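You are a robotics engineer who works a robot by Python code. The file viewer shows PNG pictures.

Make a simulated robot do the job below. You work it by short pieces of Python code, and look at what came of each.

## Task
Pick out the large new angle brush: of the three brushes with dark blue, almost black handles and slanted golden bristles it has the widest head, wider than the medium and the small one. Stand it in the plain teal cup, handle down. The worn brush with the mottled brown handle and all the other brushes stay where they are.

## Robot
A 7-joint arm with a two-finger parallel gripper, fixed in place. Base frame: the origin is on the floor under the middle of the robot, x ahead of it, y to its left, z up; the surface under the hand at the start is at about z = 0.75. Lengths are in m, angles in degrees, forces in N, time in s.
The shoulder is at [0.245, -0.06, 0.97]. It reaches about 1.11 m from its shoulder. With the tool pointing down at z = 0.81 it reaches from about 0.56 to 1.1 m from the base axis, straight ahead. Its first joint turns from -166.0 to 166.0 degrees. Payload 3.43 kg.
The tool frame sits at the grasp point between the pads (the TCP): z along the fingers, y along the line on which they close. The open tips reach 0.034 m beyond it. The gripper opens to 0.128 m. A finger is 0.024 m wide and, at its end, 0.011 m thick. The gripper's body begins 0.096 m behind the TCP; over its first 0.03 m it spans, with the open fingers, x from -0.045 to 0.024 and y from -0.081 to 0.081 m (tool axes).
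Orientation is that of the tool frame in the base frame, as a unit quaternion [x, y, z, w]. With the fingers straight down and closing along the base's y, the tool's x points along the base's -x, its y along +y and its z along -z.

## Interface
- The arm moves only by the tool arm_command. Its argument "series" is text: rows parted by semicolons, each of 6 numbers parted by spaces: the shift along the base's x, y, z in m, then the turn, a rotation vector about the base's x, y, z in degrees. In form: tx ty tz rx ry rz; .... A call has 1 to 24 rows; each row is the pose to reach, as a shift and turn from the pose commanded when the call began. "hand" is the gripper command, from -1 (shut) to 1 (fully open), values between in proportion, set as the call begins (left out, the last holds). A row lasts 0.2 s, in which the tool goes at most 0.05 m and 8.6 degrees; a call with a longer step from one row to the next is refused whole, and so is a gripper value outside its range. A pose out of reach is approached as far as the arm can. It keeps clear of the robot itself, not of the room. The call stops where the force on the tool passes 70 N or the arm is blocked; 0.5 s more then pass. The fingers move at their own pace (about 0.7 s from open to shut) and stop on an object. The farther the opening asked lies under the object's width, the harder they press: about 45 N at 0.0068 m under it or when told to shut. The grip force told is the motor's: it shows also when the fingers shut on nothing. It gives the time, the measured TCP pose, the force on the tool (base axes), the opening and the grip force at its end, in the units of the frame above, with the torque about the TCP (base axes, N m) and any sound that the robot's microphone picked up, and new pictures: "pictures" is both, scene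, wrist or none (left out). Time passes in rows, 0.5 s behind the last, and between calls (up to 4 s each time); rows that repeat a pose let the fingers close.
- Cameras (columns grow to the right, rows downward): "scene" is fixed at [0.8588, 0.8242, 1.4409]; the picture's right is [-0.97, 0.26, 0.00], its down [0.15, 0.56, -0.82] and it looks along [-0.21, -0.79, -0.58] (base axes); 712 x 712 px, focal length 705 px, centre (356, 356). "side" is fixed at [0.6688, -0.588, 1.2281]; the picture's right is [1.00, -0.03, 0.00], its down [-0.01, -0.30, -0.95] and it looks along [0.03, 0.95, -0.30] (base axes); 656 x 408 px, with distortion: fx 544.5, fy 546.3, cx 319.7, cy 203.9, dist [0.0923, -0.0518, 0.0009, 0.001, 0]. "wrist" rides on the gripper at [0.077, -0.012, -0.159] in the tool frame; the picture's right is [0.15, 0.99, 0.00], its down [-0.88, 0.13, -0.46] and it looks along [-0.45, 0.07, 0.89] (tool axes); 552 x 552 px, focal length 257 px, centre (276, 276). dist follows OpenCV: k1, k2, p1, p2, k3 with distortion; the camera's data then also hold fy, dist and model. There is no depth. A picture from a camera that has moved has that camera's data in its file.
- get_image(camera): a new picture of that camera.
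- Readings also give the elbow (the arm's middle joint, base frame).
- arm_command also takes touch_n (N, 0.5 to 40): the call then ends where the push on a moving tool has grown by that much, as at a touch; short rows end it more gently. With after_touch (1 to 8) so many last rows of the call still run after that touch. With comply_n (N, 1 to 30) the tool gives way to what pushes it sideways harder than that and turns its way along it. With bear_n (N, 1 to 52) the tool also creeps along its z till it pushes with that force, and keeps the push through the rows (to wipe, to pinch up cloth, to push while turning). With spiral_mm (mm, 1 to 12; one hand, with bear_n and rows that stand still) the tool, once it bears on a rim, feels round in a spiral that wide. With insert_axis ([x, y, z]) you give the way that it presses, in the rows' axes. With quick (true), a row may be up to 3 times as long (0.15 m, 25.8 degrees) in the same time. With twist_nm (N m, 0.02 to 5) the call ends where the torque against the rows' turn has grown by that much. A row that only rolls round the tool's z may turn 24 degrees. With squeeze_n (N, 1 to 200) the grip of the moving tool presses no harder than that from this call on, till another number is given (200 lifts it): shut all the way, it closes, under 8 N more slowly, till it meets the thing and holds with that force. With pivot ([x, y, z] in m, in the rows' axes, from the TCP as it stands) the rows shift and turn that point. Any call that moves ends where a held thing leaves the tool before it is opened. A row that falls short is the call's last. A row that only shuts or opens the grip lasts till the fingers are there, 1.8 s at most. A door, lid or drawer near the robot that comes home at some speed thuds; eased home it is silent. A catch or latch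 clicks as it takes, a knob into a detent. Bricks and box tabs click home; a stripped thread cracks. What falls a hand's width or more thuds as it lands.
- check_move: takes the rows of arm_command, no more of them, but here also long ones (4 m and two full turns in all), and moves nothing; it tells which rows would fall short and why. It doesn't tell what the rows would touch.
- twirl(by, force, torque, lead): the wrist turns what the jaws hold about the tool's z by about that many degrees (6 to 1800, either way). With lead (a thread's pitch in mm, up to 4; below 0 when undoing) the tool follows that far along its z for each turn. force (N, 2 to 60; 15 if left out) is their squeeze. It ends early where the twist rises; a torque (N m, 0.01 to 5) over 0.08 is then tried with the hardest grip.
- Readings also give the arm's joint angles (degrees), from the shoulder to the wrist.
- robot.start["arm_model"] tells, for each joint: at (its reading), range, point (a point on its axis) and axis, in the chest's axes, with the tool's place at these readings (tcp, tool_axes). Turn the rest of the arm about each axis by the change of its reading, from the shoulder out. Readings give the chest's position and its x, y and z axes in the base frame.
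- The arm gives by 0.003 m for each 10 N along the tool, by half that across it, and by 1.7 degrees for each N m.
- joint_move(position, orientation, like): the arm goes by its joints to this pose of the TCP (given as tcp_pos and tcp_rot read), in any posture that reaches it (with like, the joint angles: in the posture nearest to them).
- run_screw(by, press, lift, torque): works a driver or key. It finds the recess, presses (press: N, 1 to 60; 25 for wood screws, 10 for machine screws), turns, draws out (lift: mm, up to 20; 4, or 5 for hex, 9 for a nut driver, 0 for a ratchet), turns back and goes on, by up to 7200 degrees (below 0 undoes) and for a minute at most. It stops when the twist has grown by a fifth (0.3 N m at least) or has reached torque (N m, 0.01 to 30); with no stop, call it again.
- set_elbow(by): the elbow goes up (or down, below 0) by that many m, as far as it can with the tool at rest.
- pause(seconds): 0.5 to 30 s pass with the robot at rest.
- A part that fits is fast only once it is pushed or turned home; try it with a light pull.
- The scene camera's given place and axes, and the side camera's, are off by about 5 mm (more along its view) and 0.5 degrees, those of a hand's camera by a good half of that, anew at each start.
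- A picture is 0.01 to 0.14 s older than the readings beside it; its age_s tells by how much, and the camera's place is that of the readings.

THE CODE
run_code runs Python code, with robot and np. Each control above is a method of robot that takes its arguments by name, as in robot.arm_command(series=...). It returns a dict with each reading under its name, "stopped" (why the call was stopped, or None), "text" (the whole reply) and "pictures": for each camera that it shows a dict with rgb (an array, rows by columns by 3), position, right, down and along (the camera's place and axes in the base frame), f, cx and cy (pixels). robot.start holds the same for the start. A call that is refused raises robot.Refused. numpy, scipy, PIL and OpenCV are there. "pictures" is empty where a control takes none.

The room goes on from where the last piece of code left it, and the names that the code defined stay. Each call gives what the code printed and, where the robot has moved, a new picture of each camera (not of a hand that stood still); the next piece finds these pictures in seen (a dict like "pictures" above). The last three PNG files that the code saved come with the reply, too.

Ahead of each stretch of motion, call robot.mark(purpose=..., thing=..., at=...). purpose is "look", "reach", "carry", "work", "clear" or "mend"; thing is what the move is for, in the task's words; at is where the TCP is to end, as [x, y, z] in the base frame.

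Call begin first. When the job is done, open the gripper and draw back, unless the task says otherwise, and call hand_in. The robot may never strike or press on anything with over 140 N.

Request:
begin()

```text
The code runs in /workdir/runs/start0.
clock: 0.0
tcp_pos: [0.4767, 0.2166, 1.0728]
tcp_rot: [0.001, 1.0, -0.001, 0.0]
contact_force: [0.0, 0.6, 0.2]
torque: [0.0, -0.02, 0.01]
finger_gap: 0.128
finger_force: 0.0
joint angles: [-57.5, -10.8, -3.5, 120.4, 3.7, 69.9, 50.6]
elbow: [0.223, -0.0989, 1.4245]
chest position: [0.258, 0.0005, 0.967]
chest axes: [[0.9999, -0.0002, -0.0137], [0.0002, 1.0, 0.0], [0.0137, 0.0, 0.9999]]
at 0 s; pictures: scene, wrist, side
```

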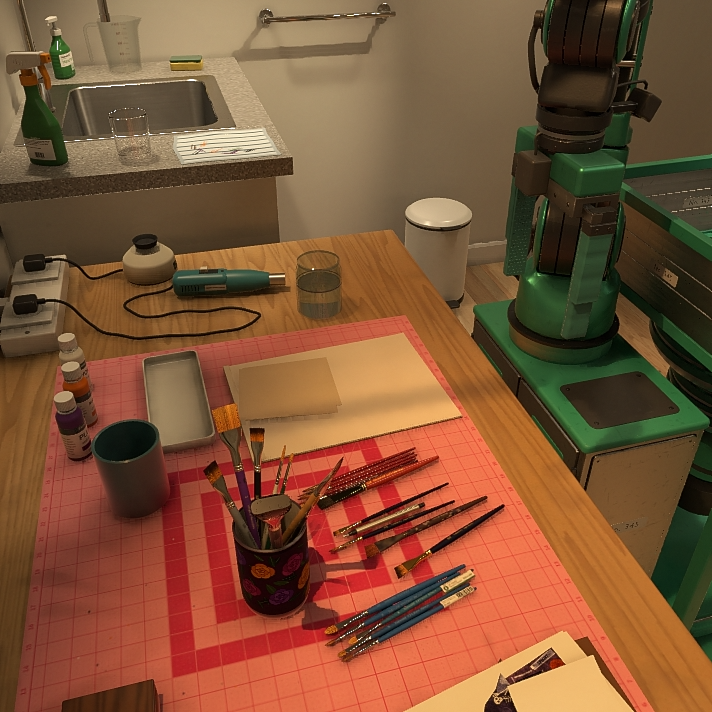

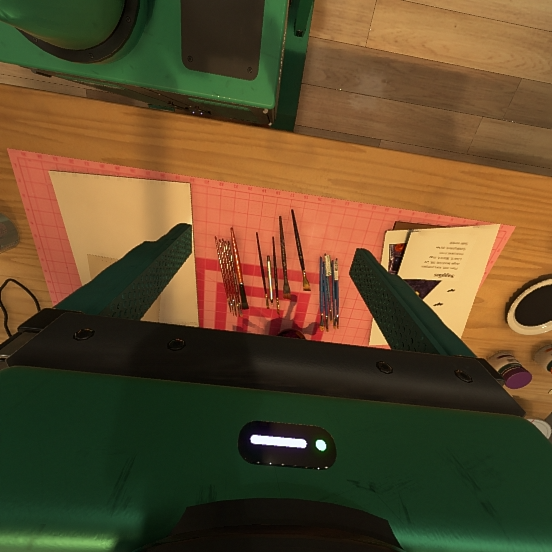

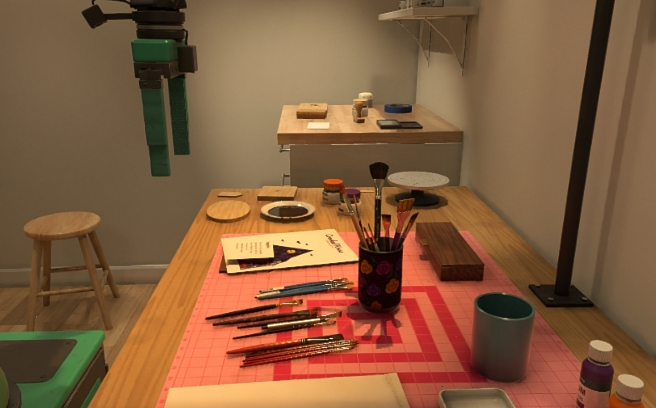

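```python
from PIL import Image
P=robot.start['pictures']
print(robot.start.keys())
for k,v in P.items():
    print(k,{a:b for a,b in v.items() if a!='rgb'})
print(robot.start['arm_model'])
def crop(p,box,s,name):
    im=Image.fromarray(p['rgb']).crop(box)
    im=im.resize((im.width*s,im.height*s),Image.LANCZOS); im.save(name)
crop(P['scene'],(290,430,530,680),5,'a.png')
crop(P['scene'],(180,390,370,630),5,'b.png')
crop(P['side'],(190,150,440,380),5,'c.png')
```

```text
dict_keys(['stopped', 'text', 'clock', 'tcp_pos', 'tcp_rot', 'contact_force', 'torque', 'finger_gap', 'finger_force', 'joint angles', 'elbow', 'chest position', 'chest axes', 'pictures', 'arm_model'])
scene {'position': array([0.8588, 0.8242, 1.4409]), 'right': array([-0.9654,  0.2608,  0.    ]), 'down': array([ 0.151 ,  0.5592, -0.8152]), 'along': array([-0.2126, -0.787 , -0.5792]), 'f': 705.0, 'cx': 356.0, 'cy': 356.0, 'age_s': 0.074}
wrist {'position': array([0.3984, 0.2063, 1.2303]), 'right': array([-0.1441,  0.9896,  0.0011]), 'down': array([0.8806, 0.1278, 0.4562]), 'along': array([ 0.4513,  0.0667, -0.8898]), 'f': 257.4, 'cx': 276.0, 'cy': 276.0, 'age_s': 0.044}
side {'position': array([ 0.6688, -0.588 ,  1.2281]), 'right': array([ 0.9995, -0.0329,  0.    ]), 'down': array([-0.01  , -0.3043, -0.9525]), 'along': array([ 0.0313,  0.952 , -0.3045]), 'f': 544.5, 'cx': 319.7, 'cy': 203.9, 'fy': 546.3, 'dist': array([ 0.0923, -0.0518,  0.0009,  0.001 ,  0.    ]), 'model': 'radial', 'age_s': 0.056}
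{'at': [-57.5, -10.83, -3.51, 120.38, 3.69, 69.91, 50.63], 'range': [[-164.0, 164.0], [-84.0, 118.0], [-147.0, 147.0], [2.0, 147.0], [-84.0, 84.0], [-115.0, 115.0], [-172.0, 172.0]], 'point': [[-0.0112, -0.06, -0.1465], [-0.0133, -0.06, 0.0035], [-0.0289, -0.0817, 0.1376], [-0.0415, -0.0993, 0.4586], [0.1427, 0.1549, 0.3936], [0.195, 0.2175, 0.3654], [0.1969, 0.2175, 0.2954]], 'axis': [[0.0137, 0.0, -0.9999], [-0.8433, 0.5373, -0.0115], [-0.1143, -0.1584, 0.9807], [-0.8096, 0.587, 0.0004], [-0.1925, -0.2648, -0.9449], [-0.7722, 0.635, -0.0206], [0.0272, 0.0006, -0.9996]], 'slides': [False, False, False, False, False, False, False], 'tcp': [0.2018, 0.2176, 0.1145], 'tool_axes': [[-0.9996, 0.0009, -0.0272], [0.0008, 1.0, 0.0006], [0.0272, 0.0006, -0.9996]]}
at 0 s; pictures: a.png, b.png, c.png
```

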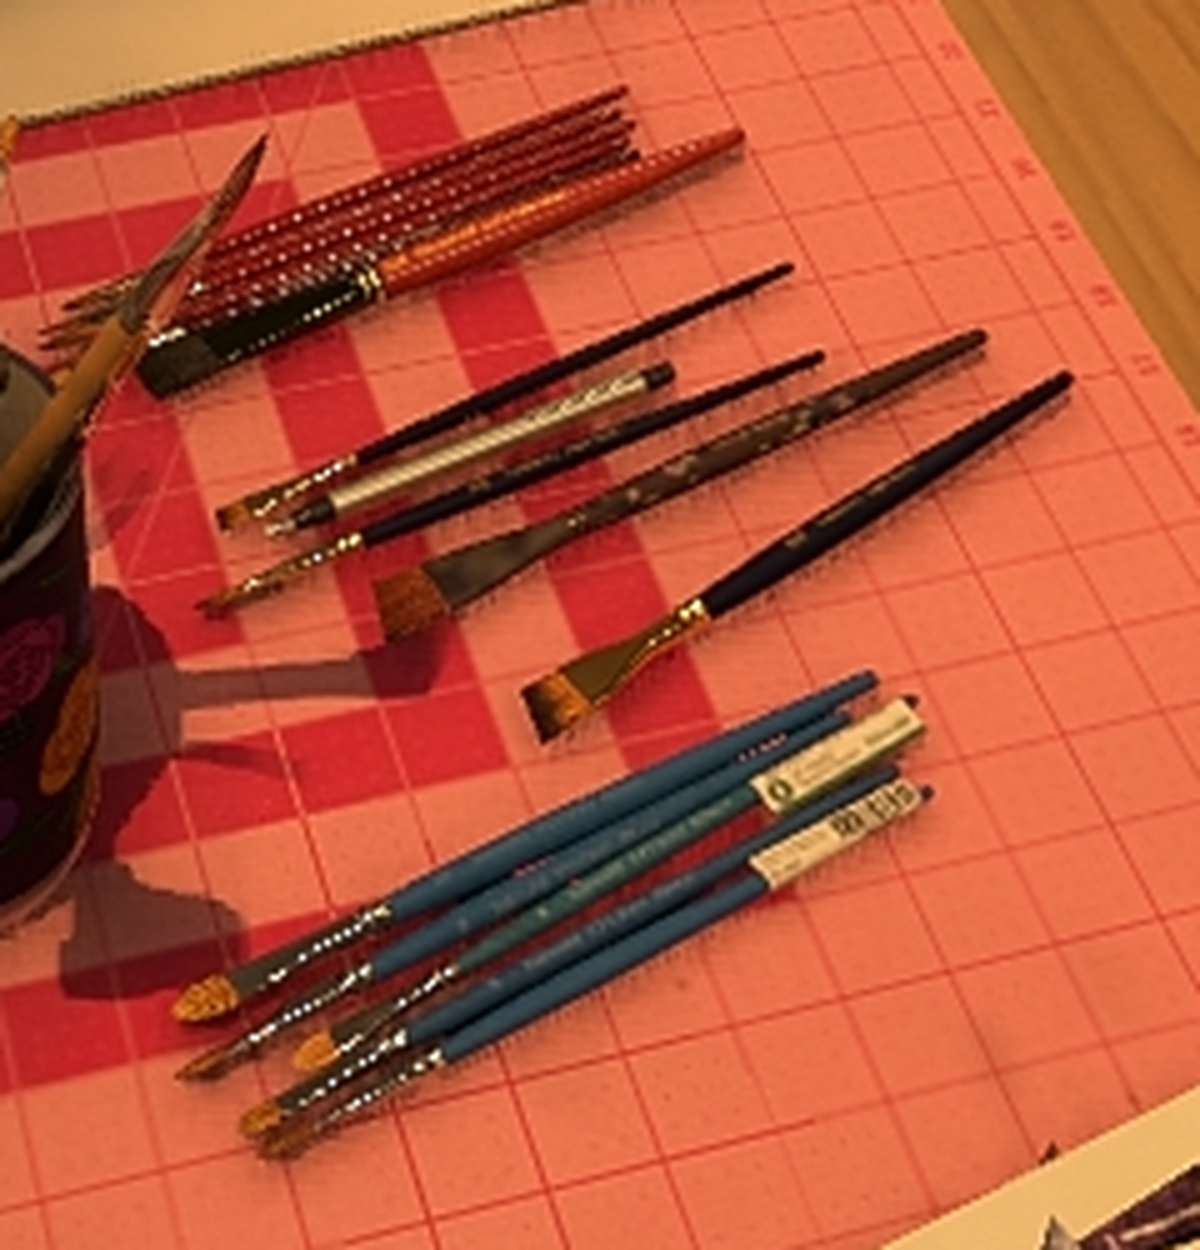

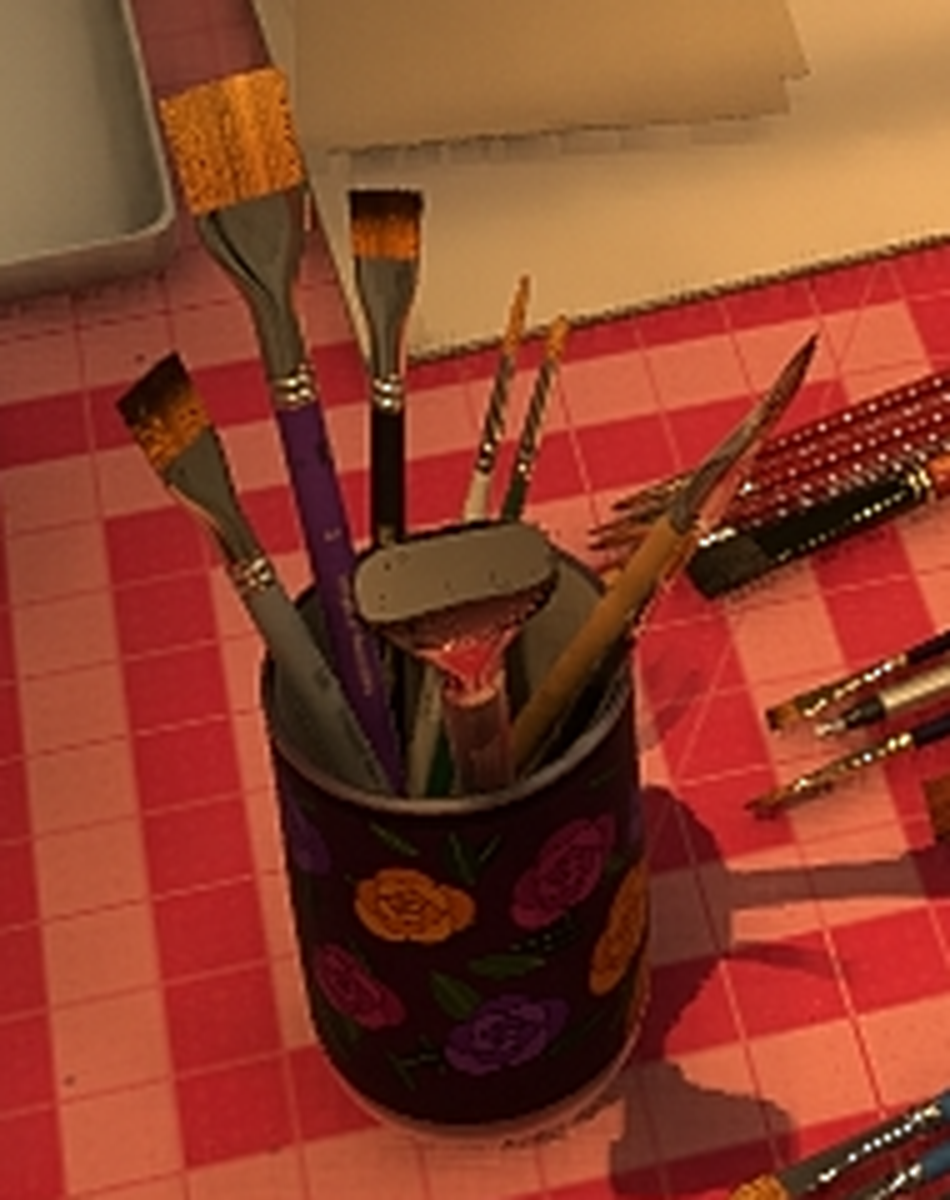

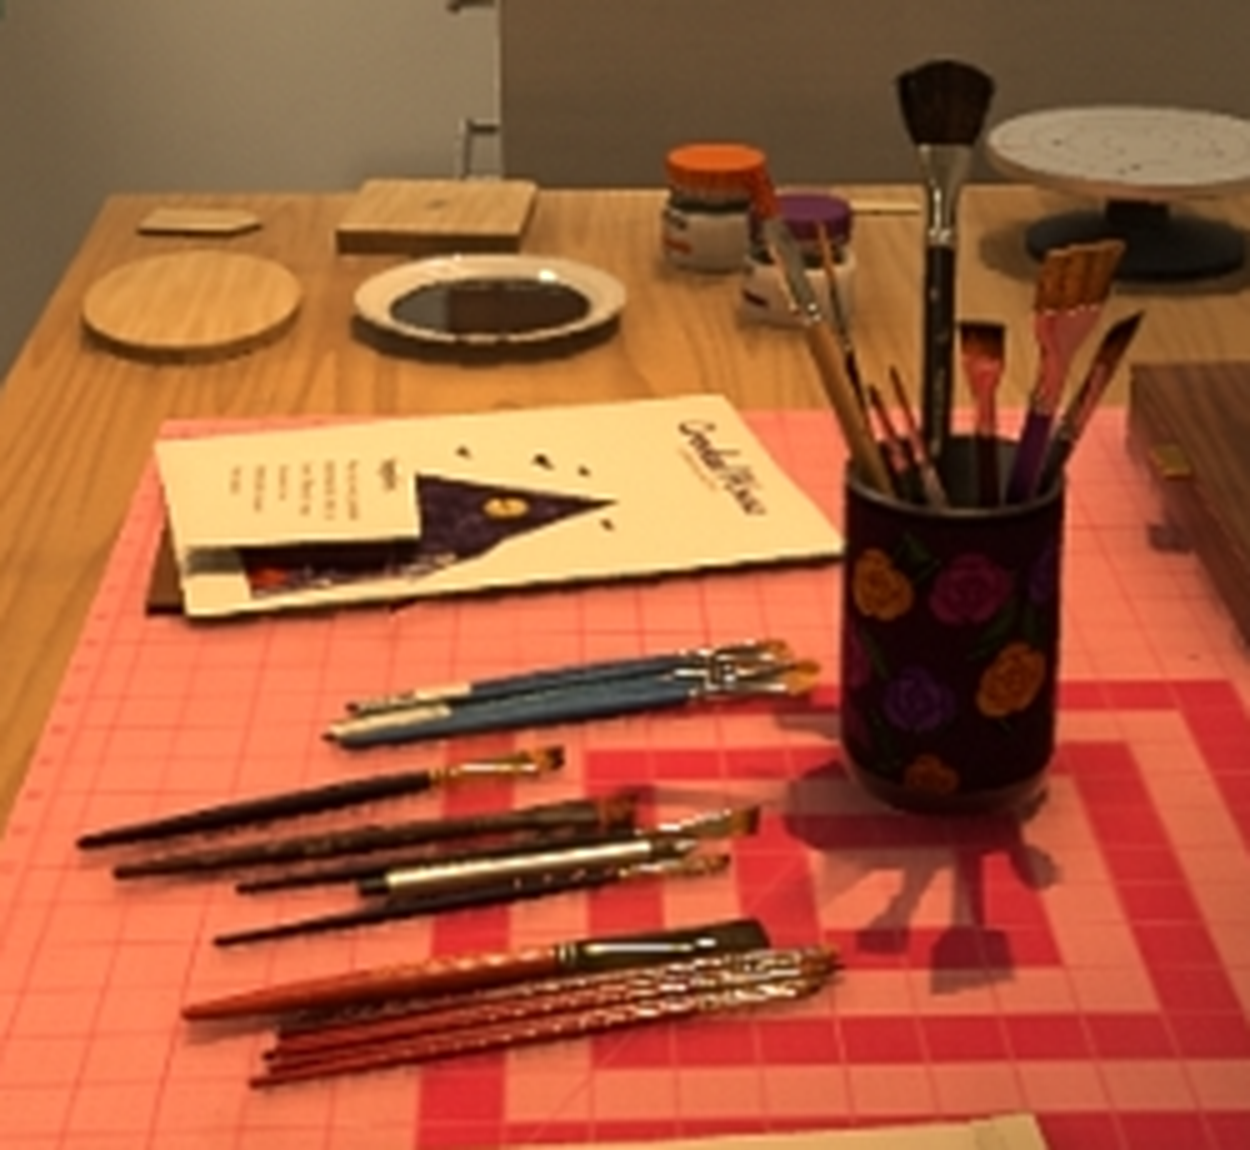

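```python
import cv2
np.set_printoptions(precision=4,suppress=True)
def ray(p,u,v):
    if 'dist' in p:
        K=np.array([[p['f'],0,p['cx']],[0,p['fy'],p['cy']],[0,0,1]])
        x,y=cv2.undistortPoints(np.array([[[u,v]]],float),K,np.array(p['dist']))[0,0]
    else:
        x,y=(u-p['cx'])/p['f'],(v-p['cy'])/p['f']
    d=p['along']+x*p['right']+y*p['down']
    return np.array(p['position']),d/np.linalg.norm(d)
def proj(p,X):
    d=np.array(X)-p['position']; c=np.array([d@p['right'],d@p['down'],d@p['along']])
    if 'dist' in p:
        K=np.array([[p['f'],0,p['cx']],[0,p['fy'],p['cy']],[0,0,1]])
        return cv2.projectPoints(c[None],np.zeros(3),np.zeros(3),K,np.array(p['dist']))[0][0,0]
    return np.array([p['cx']+p['f']*c[0]/c[2],p['cy']+p['f']*c[1]/c[2]])
def onz(p,u,v,z):
    o,d=ray(p,u,v); return o+d*(z-o[2])/d[2]
def tri(*obs):
    A=np.zeros((3,3));b=np.zeros(3);rs=[]
    for p,u,v in obs:
        o,d=ray(p,u,v);M=np.eye(3)-np.outer(d,d);A+=M;b+=M@o;rs.append((o,M))
    X=np.linalg.solve(A,b)
    return X,[round(float(np.linalg.norm(M@(X-o))),4) for o,M in rs]
S,D,W=P['scene'],P['side'],P['wrist']
print('tail',tri((S,290+1072/5,430+376/5),(D,190+80/5,150+845/5),(W,293,209.5)))
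print('ferrule',tri((S,290+703/5,430+607/5),(D,190+432/5,150+777/5)))
print('head',tri((S,290+532/5,430+718/5),(D,190+563/5,150+757/5),(W,307,291)))
print('worn tail',tri((S,290+986/5,430+337/5),(D,190+115/5,150+873/5)))
print('red tail',tri((S,290+745/5,430+133/5),(D,190+183/5,150+1014/5)))
crop(W,(200,190,360,350),7,'a.png')
crop(S,(70,400,200,530),8,'b.png')
crop(D,(450,275,560,395),8,'c.png')
```

```text
tail (array([0.502 , 0.2563, 0.7494]), [0.0037, 0.0035, 0.003])
ferrule (array([0.6218, 0.3049, 0.7495]), [0.0025, 0.0025])
head (array([0.6703, 0.3188, 0.7462]), [0.0044, 0.0048, 0.004])
worn tail (array([0.5182, 0.2404, 0.7498]), [0.0034, 0.0034])
red tail (array([0.5529, 0.1527, 0.7515]), [0.0036, 0.0036])
at 0 s; pictures: a.png, b.png, c.png
```

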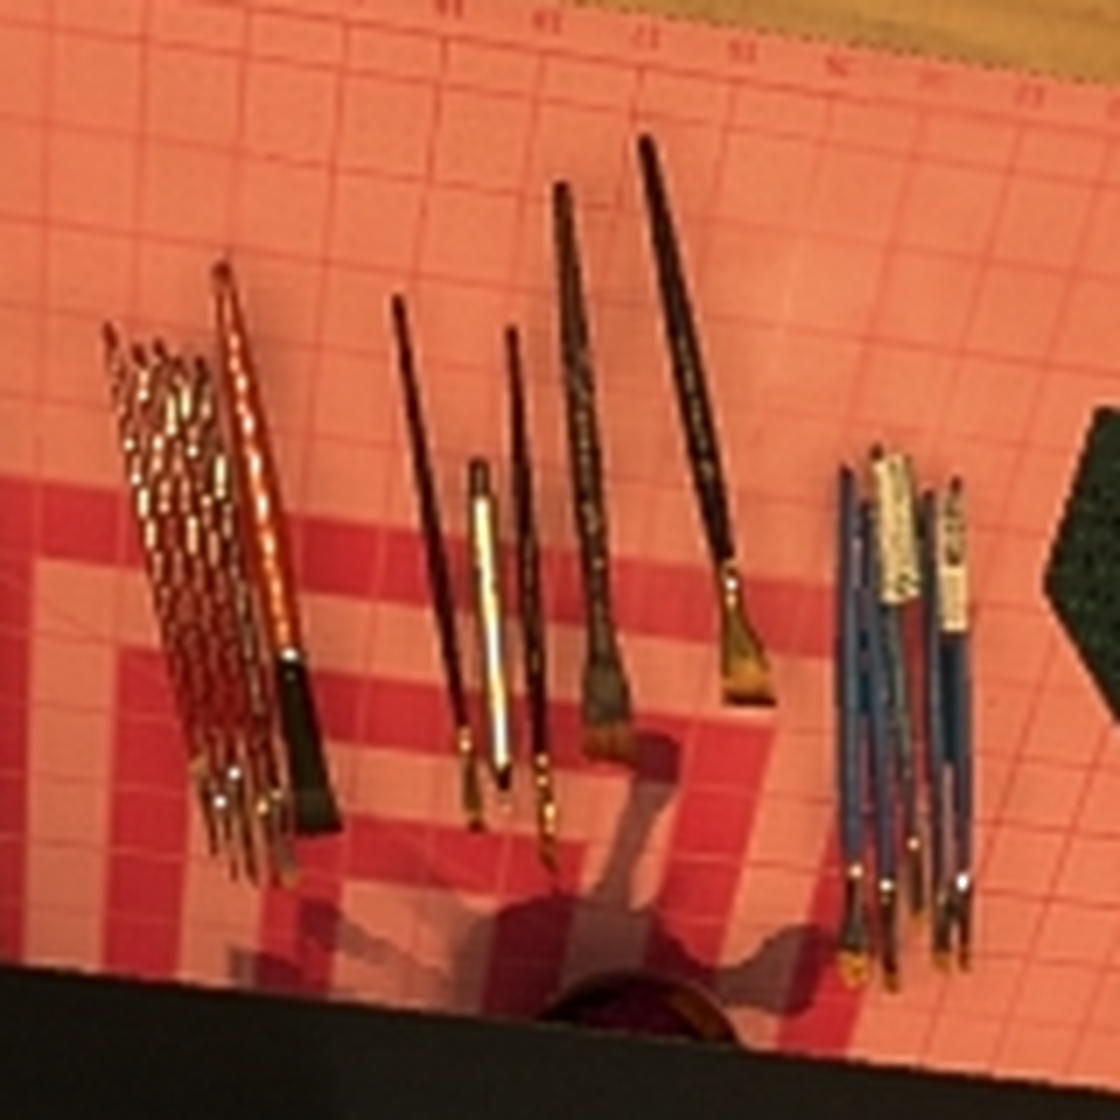

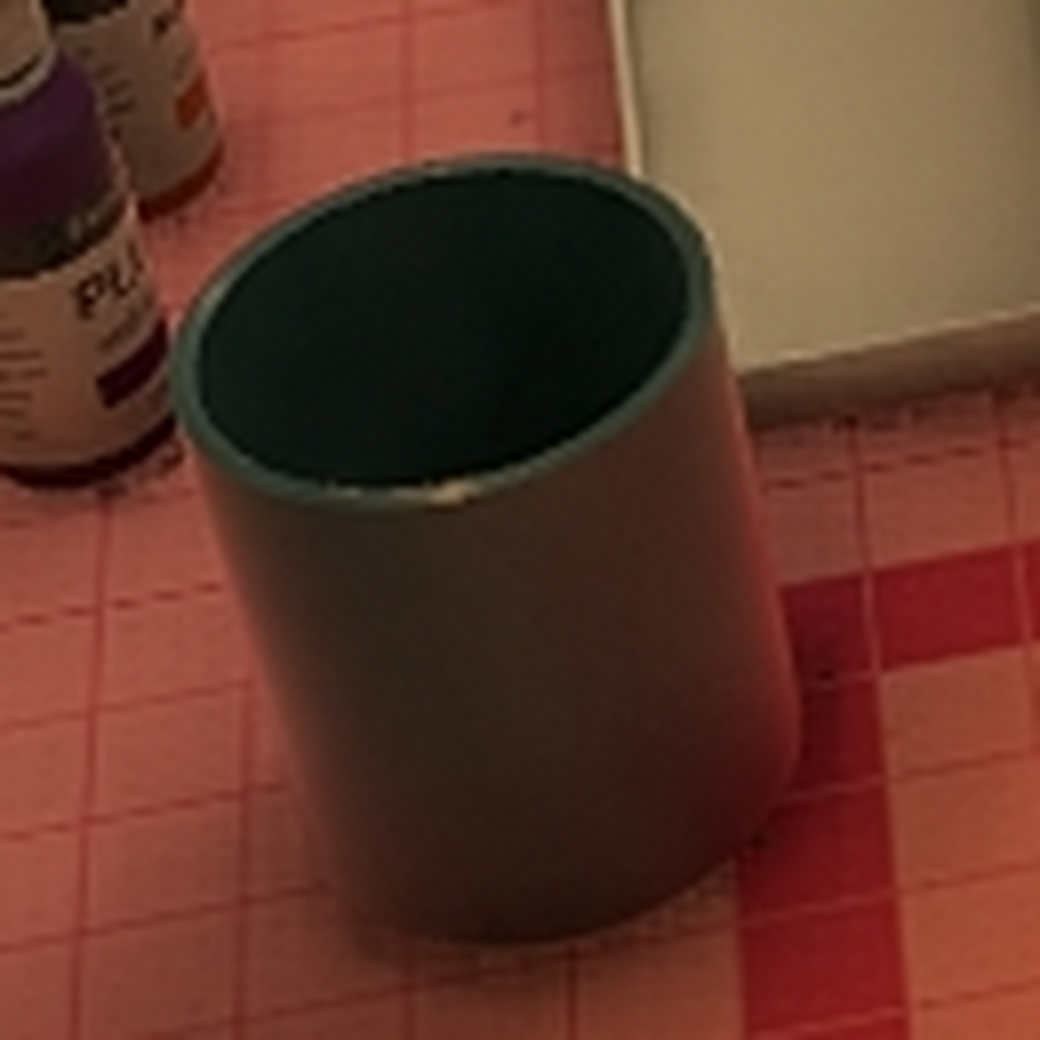

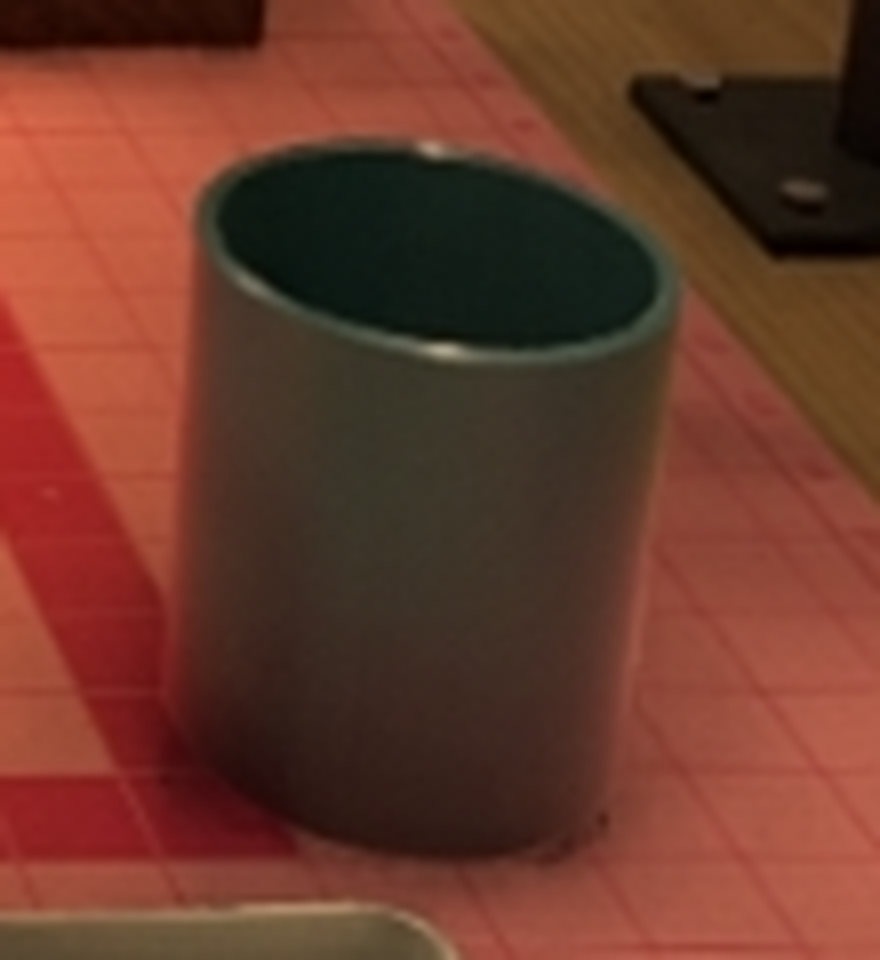

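```python
sA=lambda x,y:(290+x/5,430+y/5)
sB=lambda x,y:(180+x/5,390+y/5)
dC=lambda x,y:(190+x/5,150+y/5)
wA=lambda x,y:(200+x/7,190+y/7)
obs={
'tail':{'S':sA(1072,376),'D':dC(80,845),'W':wA(645,135)},
'ferr':{'S':sA(703,607),'D':dC(432,777),'W':wA(726,563)},
'headtip':{'S':sA(543,744),'D':dC(563,746),'W':wA(775,704)},
'worntail':{'S':sA(986,337),'D':dC(115,873),'W':wA(561,182)},
'redtail':{'S':sA(745,133),'D':dC(183,1014),'W':wA(220,262)},
'm1tail':{'S':sA(794,267),'D':dC(215,942),'W':wA(398,295)},
'm2tail':{'S':sA(824,356),'D':dC(237,888),'W':wA(512,327)},
'pentail':{'S':sA(673,372),'D':dC(358,887),'W':wA(478,459)},
'redferr':{'S':sA(378,279),'D':dC(560,956),'W':wA(289,651)},
'bluetail':{'S':sA(876,678),'W':wA(846,466)},
'teal':{'S':(70+443/8,400+330/8),'D':(450+438/8,275+250/8)},
'flower':{'S':sB(448,668),'D':dC(955,475)},
'mop':{'S':sB(455,570),'D':dC(945,65)},
'purple':{'S':sB(222,82),'D':dC(1085,245)},
'grey':{'S':sB(176,352),'D':dC(1143,312)},
'wood':{'S':sB(816,335),'D':dC(757,165)},
'matcorner':{'S':(405,316),'W':(7,149)},
}
C={'S':S,'D':D,'W':W}
for k,o in obs.items(): print(k,tri(*[(C[c],*uv) for c,uv in o.items()]))
from scipy.optimize import least_squares
from scipy.spatial.transform import Rotation as R
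def adj(p,x):
    q=dict(p); r=R.from_rotvec(np.radians(x[3:6])); q['position']=p['position']+x[:3]
    for a in('right','down','along'): q[a]=r.apply(p[a])
    return q
use=[k for k in obs if k not in('mop','purple','grey','wood','flower')]
X0=np.concatenate([tri(*[(C[c],*uv) for c,uv in obs[k].items()])[0] for k in use])
def res(x):
    cs={c:adj(C[c],x[6*i:6*i+6]) for i,c in enumerate('SDW')}
    r=[]
    for i,c in enumerate('SDW'):
        s=.55 if c=='W' else 1
        r+=list(x[6*i:6*i+3]/(.004*s))+list(x[6*i+3:6*i+6]/(.35*s))
    for j,k in enumerate(use):
        for c,uv in obs[k].items(): r+=list((proj(cs[c],x[18+3*j:21+3*j])-uv)/.5)
    return np.array(r)
sol=least_squares(res,np.r_[np.zeros(18),X0],x_scale='jac')
print(sol.cost,sol.x[:18].reshape(3,6))
C2={c:adj(C[c],sol.x[6*i:6*i+6]) for i,c in enumerate('SDW')}
for k,o in obs.items(): print(k,tri(*[(C2[c],*uv) for c,uv in o.items()]))
print('pole',onz(C2['D'],563,292,.75))
```

```text
tail (array([0.5019, 0.2555, 0.7493]), [0.0041, 0.0039, 0.0038])
ferr (array([0.6216, 0.301 , 0.7488]), [0.0035, 0.0037, 0.0034])
headtip (array([0.6697, 0.3268, 0.7459]), [0.0044, 0.0047, 0.0041])
worntail (array([0.5173, 0.2359, 0.7491]), [0.0048, 0.0044, 0.0042])
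redtail (array([0.5519, 0.1475, 0.7513]), [0.0054, 0.0045, 0.0046])
m1tail (array([0.5557, 0.1961, 0.7463]), [0.005, 0.0044, 0.0043])
m2tail (array([0.5598, 0.2287, 0.7466]), [0.0052, 0.0048, 0.0042])
pentail (array([0.6005, 0.2247, 0.748 ]), [0.0054, 0.005, 0.0045])
redferr (array([0.6682, 0.176 , 0.7518]), [0.0047, 0.0042, 0.0042])
bluetail (array([0.5887, 0.3285, 0.74  ]), [0.0007, 0.0007])
teal (array([0.9628, 0.1187, 0.8451]), [0.0029, 0.0029])
flower (array([0.8114, 0.3116, 0.8626]), [0.0037, 0.0037])
mop (array([0.8163, 0.4035, 0.9899]), [0.0038, 0.0038])
purple (array([0.8391, 0.2387, 0.9708]), [0.0038, 0.0038])
grey (array([0.8621, 0.2767, 0.9347]), [0.0015, 0.0015])
wood (array([0.7395, 0.3415, 0.9689]), [0.0016, 0.0016])
matcorner (array([ 0.4722, -0.2562,  0.7251]), [0.0034, 0.0034])
6.7215922412070706 [[-0.0023 -0.0031 -0.0009 -0.3101  0.238  -0.1114]
 [ 0.0006 -0.0037  0.002  -0.0119 -0.0582  0.0544]
 [ 0.0005  0.0021 -0.0003  0.1581 -0.0287  0.0366]]
tail (array([0.5003, 0.2546, 0.7539]), [0.0005, 0.0006, 0.0003])
ferr (array([0.6194, 0.2998, 0.7534]), [0.0008, 0.0007, 0.0006])
headtip (array([0.6673, 0.3253, 0.7504]), [0.0005, 0.0004, 0.0005])
worntail (array([0.5157, 0.2352, 0.7536]), [0.0001, 0.0001, 0.0001])
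redtail (array([0.5501, 0.1473, 0.7554]), [0.0001, 0.0002, 0.0002])
m1tail (array([0.5539, 0.1956, 0.7506]), [0.0001, 0.0001, 0.0002])
m2tail (array([0.5579, 0.228 , 0.751 ]), [0.0004, 0.0006, 0.0003])
pentail (array([0.5985, 0.224 , 0.7523]), [0.0007, 0.0006, 0.0005])
redferr (array([0.666 , 0.1755, 0.7559]), [0.0005, 0.0004, 0.0004])
bluetail (array([0.5854, 0.3288, 0.7515]), [0.0001, 0.0001])
teal (array([0.959 , 0.1116, 0.8485]), [0.0002, 0.0002])
flower (array([0.8085, 0.3057, 0.8655]), [0.001, 0.001])
mop (array([0.8136, 0.3984, 0.9922]), [0.0015, 0.0015])
purple (array([0.8362, 0.2325, 0.9734]), [0.0013, 0.0013])
grey (array([0.8591, 0.2706, 0.9373]), [0.004, 0.004])
wood (array([0.7369, 0.3366, 0.9715]), [0.0009, 0.0009])
matcorner (array([ 0.4719, -0.2365,  0.7454]), [0.0001, 0.0001])
pole [1.163  0.3476 0.75  ]
at 0 s; pictures: none, as the robot has not moved
```

```python
from scipy.spatial.transform import Slerp
R0=R.from_quat([0,1,0,0])
cmd={'p':np.array(robot.start['tcp_pos'],float),'r':R.from_quat(robot.start['tcp_rot'])}
def rows(poses):
    return '; '.join(' '.join('%.5f'%a for a in np.r_[p-cmd['p'],np.degrees((r*cmd['r'].inv()).as_rotvec())]) for p,r in poses)
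def run(poses,**k):
    o=robot.arm_command(series=rows(poses),**k)
    if o['stopped']: cmd['p'],cmd['r']=np.array(o['tcp_pos'],float),R.from_quat(o['tcp_rot'])
    else: cmd['p'],cmd['r']=poses[-1]
    print(o['text']); return o
def bez(ps,t):
    ps=[np.array(p,float) for p in ps]
    while len(ps)>1: ps=[a*(1-t)+b*t for a,b in zip(ps,ps[1:])]
    return ps[0]
ease=lambda t:t*t*(3-2*t)
tail=np.array([.5003,.2546,.7539]); ferr=np.array([.6194,.2998,.7534])
u=(ferr-tail); u[2]=0; u/=np.linalg.norm(u); yaw=np.degrees(np.arctan2(u[1],u[0]))
G=tail+.115*u; Rg=R.from_euler('z',yaw,degrees=True)*R0
H=np.array([G[0],G[1],.835]); print(G,yaw)
sl=Slerp([0,1],R.concatenate([cmd['r'],Rg])); n=11
poses=[(bez([cmd['p'],H+[0,0,.12],H],ease(i/n)),sl(ease(min(1,i/(n-2))))) for i in range(1,n+1)]
print(robot.check_move(series=rows(poses))['text'])
robot.mark(purpose='reach',thing='large new angle brush',at=[G[0],G[1],.785])
o=run(poses,hand=-0.55)
```

```text
[0.6078 0.2954 0.7539] 20.78240553756444
every row is in reach
clock: 3.3
tcp_pos: [0.6067, 0.2963, 0.8355]
tcp_rot: [-0.178, 0.984, 0.002, 0.001]
contact_force: [-0.7, 1.3, -0.2]
torque: [0.0, 0.01, 0.01]
finger_gap: 0.0291
finger_force: 0.0
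joint angles: [-52.8, 21.8, -9.3, 118.7, -4.1, 38.9, 26.3]
elbow: [0.3744, 0.1036, 1.379]
joints allow a turn about the tool's z of: [150.0, -200.0]
chest position: [0.2579, 0.0006, 0.967]
chest axes: [[0.9999, -0.0002, -0.0136], [0.0002, 1.0, 0.0], [0.0136, 0.0, 0.9999]]
at 3 s; pictures: scene, wrist, side
```

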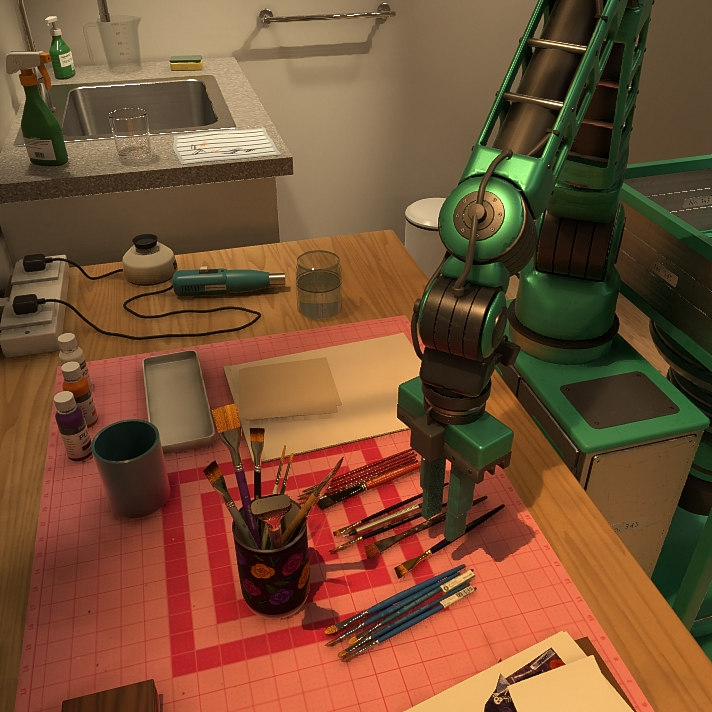

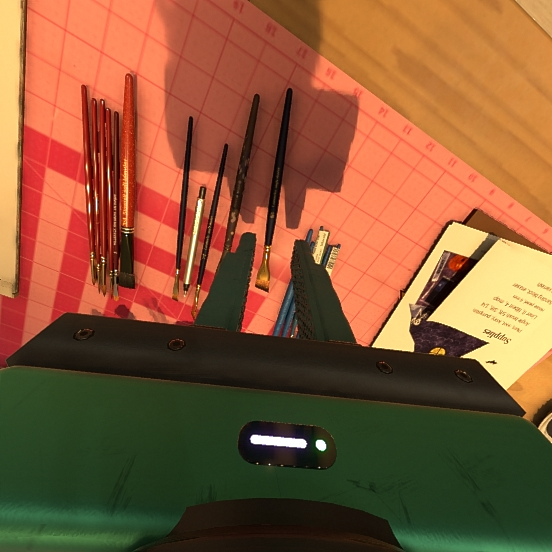

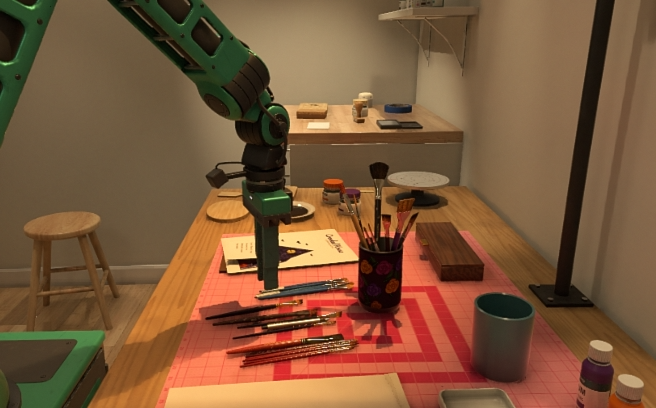

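```python
W1,S1,D1=seen['wrist'],seen['scene'],seen['side']; o1=o
crop(W1,(160,70,360,330),5,'a.png')
crop(S1,(390,460,520,590),8,'b.png')
crop(D1,(195,240,315,340),8,'c.png')
Rt=R.from_quat(o['tcp_rot']); pt=np.array(o['tcp_pos'])
for nm,X in [('tail',tail),('ferr',ferr),('G',G)]: print(nm,(proj(W1,X)-[160,70])*5)
for x in(.012,-.012):
  for y in(-.0255,-.0145,.0145,.0255):
    X=pt+Rt.apply([x,y,.034]); print(x,y,(proj(W1,X)-[160,70])*5,(proj(C2['S'],X)-[390,460])*8,(proj(C2['D'],X)-[195,240])*8)
```

```text
tail [665.5532 125.1539]
ferr [553.5447 895.0773]
G [562.1478 836.5976]
0.012 -0.0255 [417.7593 835.9119] [361.4014 344.897 ] [569.3405 391.6957]
0.012 -0.0145 [488.3035 845.9454] [409.4683 388.9088] [554.6185 370.3666]
0.012 0.0145 [671.6964 872.0294] [540.2511 508.6582] [517.196 316.184]
0.012 0.0255 [740.2952 881.7863] [591.4623 555.549 ] [503.5038 296.3723]
-0.012 -0.0255 [404.162  975.4328] [240.1939 413.954 ] [674.8127 372.2837]
-0.012 -0.0145 [471.1665 984.4441] [287.8638 459.1744] [659.1673 351.3437]
-0.012 0.0145 [ 645.4811 1007.8871] [417.6236 582.2662] [619.3888 298.1336]
-0.012 0.0255 [ 710.7301 1016.6622] [468.4568 630.4873] [604.8315 278.6718]
at 3 s; pictures: a.png, b.png, c.png
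```

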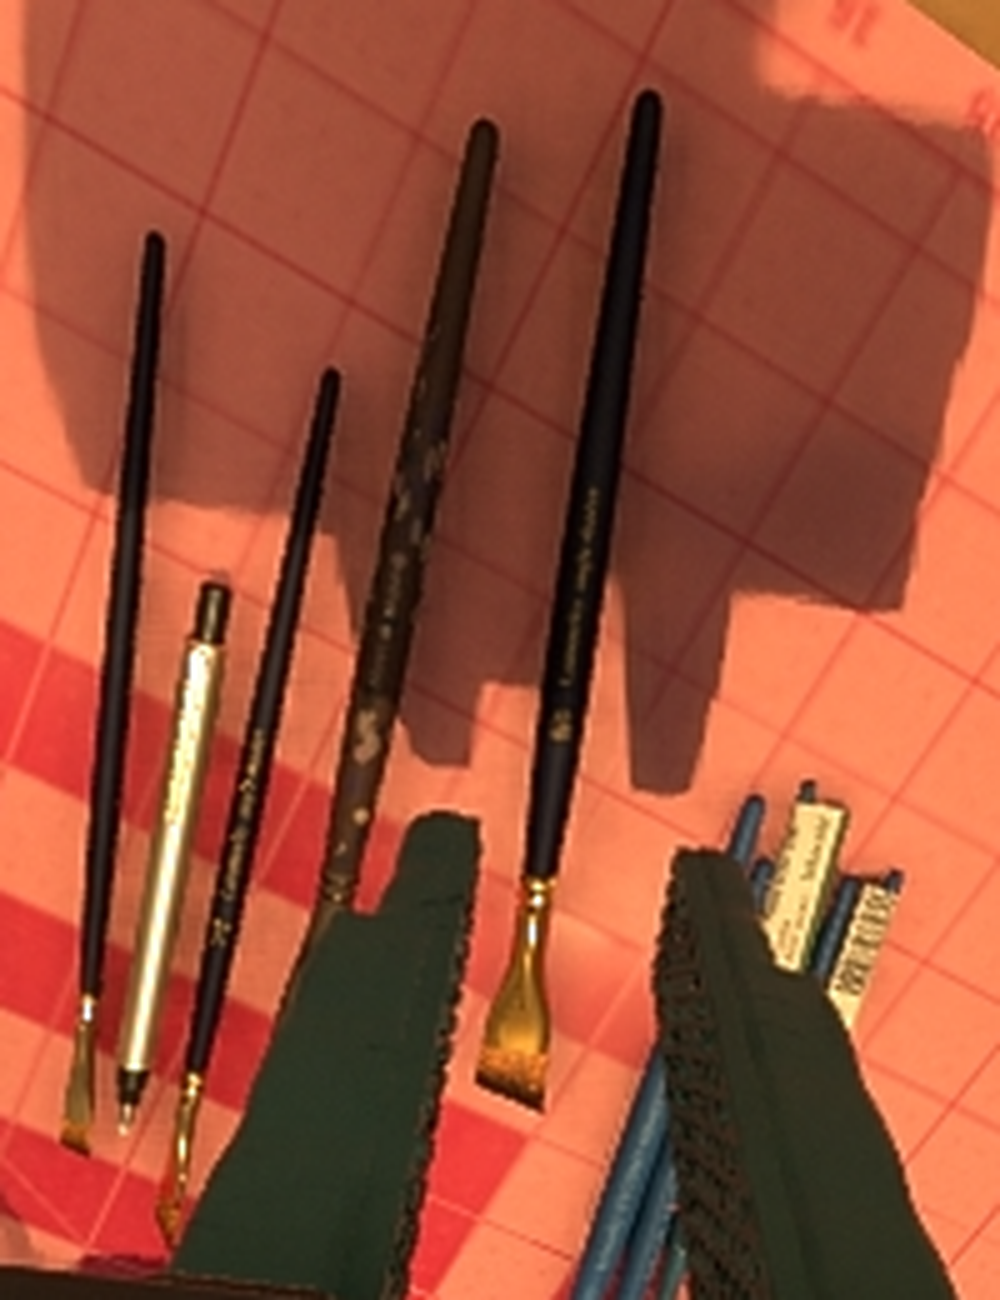

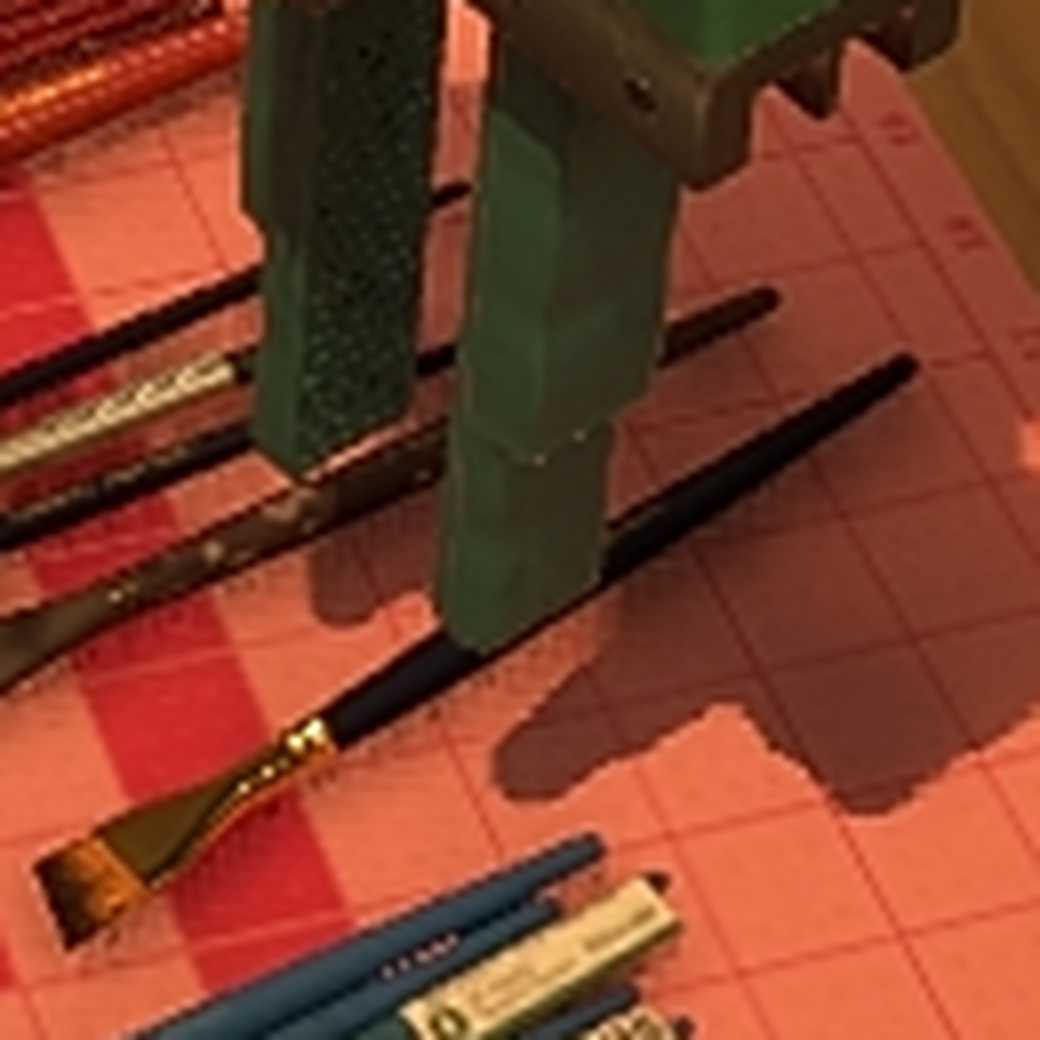

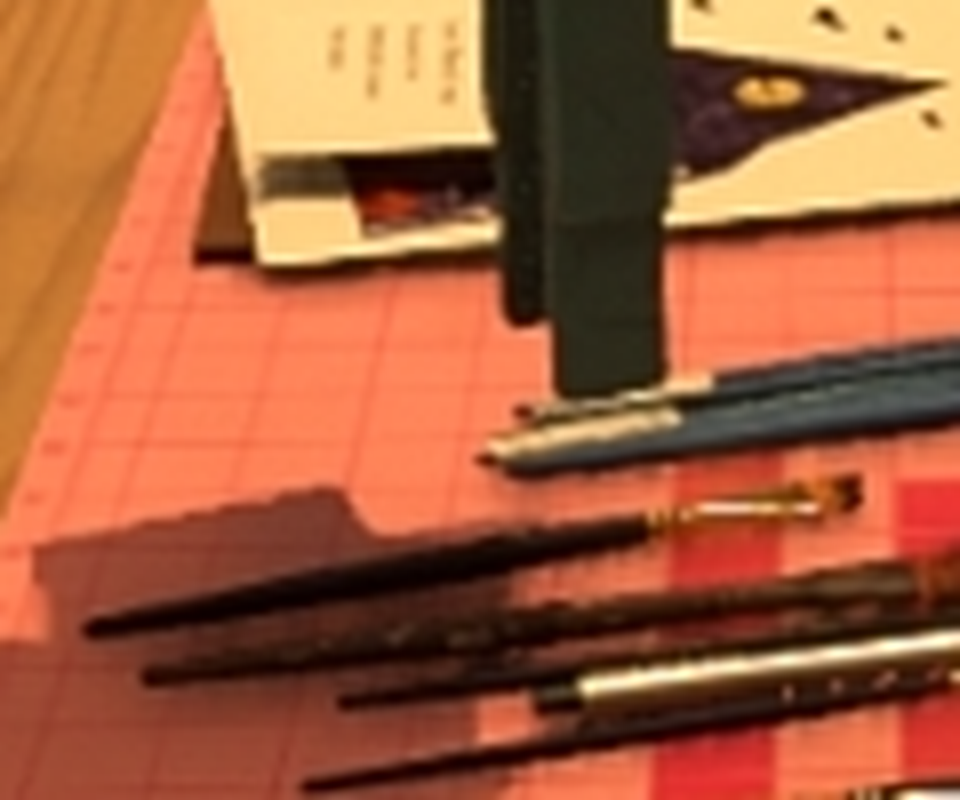

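```python
w1=lambda x,y:(160+x/5,70+y/5)
for k,xy in {'tail':(649,89),'ferr':(540,877),'headtip':(544,1111),'worntail':(486,120),'m1tail':(155,232),'m2tail':(332,368),'pentail':(216,583),'bluetail':(757,796)}.items(): obs[k]['V']=w1(*xy)
known=[([.012,-.0145,.034],'V',w1(481,818)),([.012,.0145,.034],'V',w1(673,848)),
([-.012,-.0145,.034],'S',(390+300/8,460+480/8)),([.012,-.0145,.034],'S',(390+412/8,460+410/8)),([-.012,.0255,.034],'S',(390+482/8,460+657/8)),([.012,.0255,.034],'S',(390+602/8,460+580/8)),
([.012,-.0255,.034],'D',(195+562/8,240+400/8)),([-.012,-.0255,.034],'D',(195+667/8,240+381/8)),([.012,.0145,.034],'D',(195+514/8,240+326/8))]
T0=(np.array(robot.start['tcp_pos']),R.from_quat(robot.start['tcp_rot'])); T1=(pt,Rt)
def wadj(p,T,x): return adj(p,np.r_[T[1].apply(x[:3]),T[1].apply(x[3:6])])
def cams(x): return {'S':adj(S,x[:6]),'D':adj(D,x[6:12]),'W':wadj(W,T0,x[12:18]),'V':wadj(W1,T1,x[12:18])}
def res(x):
    cs=cams(x); r=[]
    for i,c in enumerate('SDW'):
        s=.55 if c=='W' else 1
        r+=list(x[6*i:6*i+3]/(.004*s))+list(x[6*i+3:6*i+6]/(.35*s))
    for j,k in enumerate(use):
        for c,uv in obs[k].items(): r+=list((proj(cs[c],x[18+3*j:21+3*j])-uv)/.5)
    for X,c,uv in known: r+=list((proj(cs[c],pt+Rt.apply(X))-uv)/.8)
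    return np.array(r)
sol=least_squares(res,sol.x,x_scale='jac'); print(sol.cost,sol.x[:18].reshape(3,6)); C3=cams(sol.x)
Q={}
for k,ob in obs.items(): Q[k],e=tri(*[(C3[c],*uv) for c,uv in ob.items()]); print(k,Q[k],e)
tail,ferr=Q['tail'],Q['ferr']
u=(ferr-tail); print(np.linalg.norm(u)); u[2]=0; u/=np.linalg.norm(u); yaw=np.degrees(np.arctan2(u[1],u[0]))
G=tail+.115*u; Rg=R.from_euler('z',yaw,degrees=True)*R0; print(G,yaw)
print('width',np.linalg.norm(onz(C3['V'],*w1(543,680),.753)-onz(C3['V'],*w1(590,686),.753)))
for hd in(5,13,20):
  for pit in(15,25):
    Rp=R.from_euler('z',hd,degrees=True)*R.from_euler('y',-(90-pit),degrees=True)*R0
    print(hd,pit,robot.check_move(series=rows([(np.array([.62,.26,.92]),Rg),(np.array([.75,.11,1.0]),Rp),(np.array([.93,.105,1.0]),Rp),(np.array([.93,.105,.87]),Rp),(np.array([.84,.085,.93]),Rp)]))['text'])
```

```text
15.25686367897735 [[-0.0025 -0.0065 -0.0015 -0.3424  0.3558  0.0265]
 [ 0.0017 -0.0026  0.0023  0.048  -0.0103  0.0548]
 [-0.0048  0.0005  0.0002 -0.0899  0.1699 -0.119 ]]
tail [0.5019 0.2524 0.7574] [0.0006, 0.0006, 0.0003, 0.0001]
ferr [0.6201 0.2975 0.7565] [0.0008, 0.0007, 0.0007, 0.0004]
headtip [0.6677 0.3234 0.7534] [0.0005, 0.0006, 0.001, 0.0009]
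worntail [0.5171 0.233  0.757 ] [0.0003, 0.0, 0.0003, 0.0002]
redtail [0.5515 0.1457 0.7587] [0.0001, 0.0001, 0.0]
m1tail [0.5552 0.1937 0.754 ] [0.0, 0.0, 0.0001, 0.0001]
m2tail [0.5591 0.226  0.7543] [0.0004, 0.0006, 0.0004, 0.0001]
pentail [0.5995 0.2221 0.7555] [0.0006, 0.0006, 0.0005, 0.0]
redferr [0.6667 0.174  0.7588] [0.0004, 0.0004, 0.0004]
bluetail [0.5862 0.3262 0.7545] [0.0003, 0.0004, 0.0002]
teal [0.9589 0.1109 0.8504] [0.0002, 0.0002]
flower [0.8087 0.3042 0.8678] [0.0009, 0.0009]
mop [0.8139 0.3967 0.9941] [0.0013, 0.0013]
purple [0.8365 0.2314 0.9751] [0.0013, 0.0013]
grey [0.8592 0.2693 0.9392] [0.0041, 0.0041]
wood [0.7375 0.3349 0.9736] [0.0009, 0.0009]
matcorner [ 0.4748 -0.2352  0.7498] [0.0002, 0.0002]
0.12655128161235243
[0.6093 0.2934 0.7574] 20.897493313617364
width 0.008698658790629497
5 15 would fall short: row 2 (row 2: joint 4 at its end (1 is at the shoulder); short by 0.029 m and 10.0 degrees; another posture of the arm reaches the last pose)
5 25 every row is in reach
13 15 would fall short: row 2 (row 2: joint 4 at its end (1 is at the shoulder); short by 0.036 m and 13.0 degrees; another posture of the arm reaches the last pose)
13 25 every row is in reach
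20 15 would fall short: row 2 (row 2: joint 4 at its end (1 is at the shoulder); short by 0.039 m and 14.0 degrees; another posture of the arm reaches the last pose)
20 25 every row is in reach
at 3 s; pictures: scene, wrist, side
```

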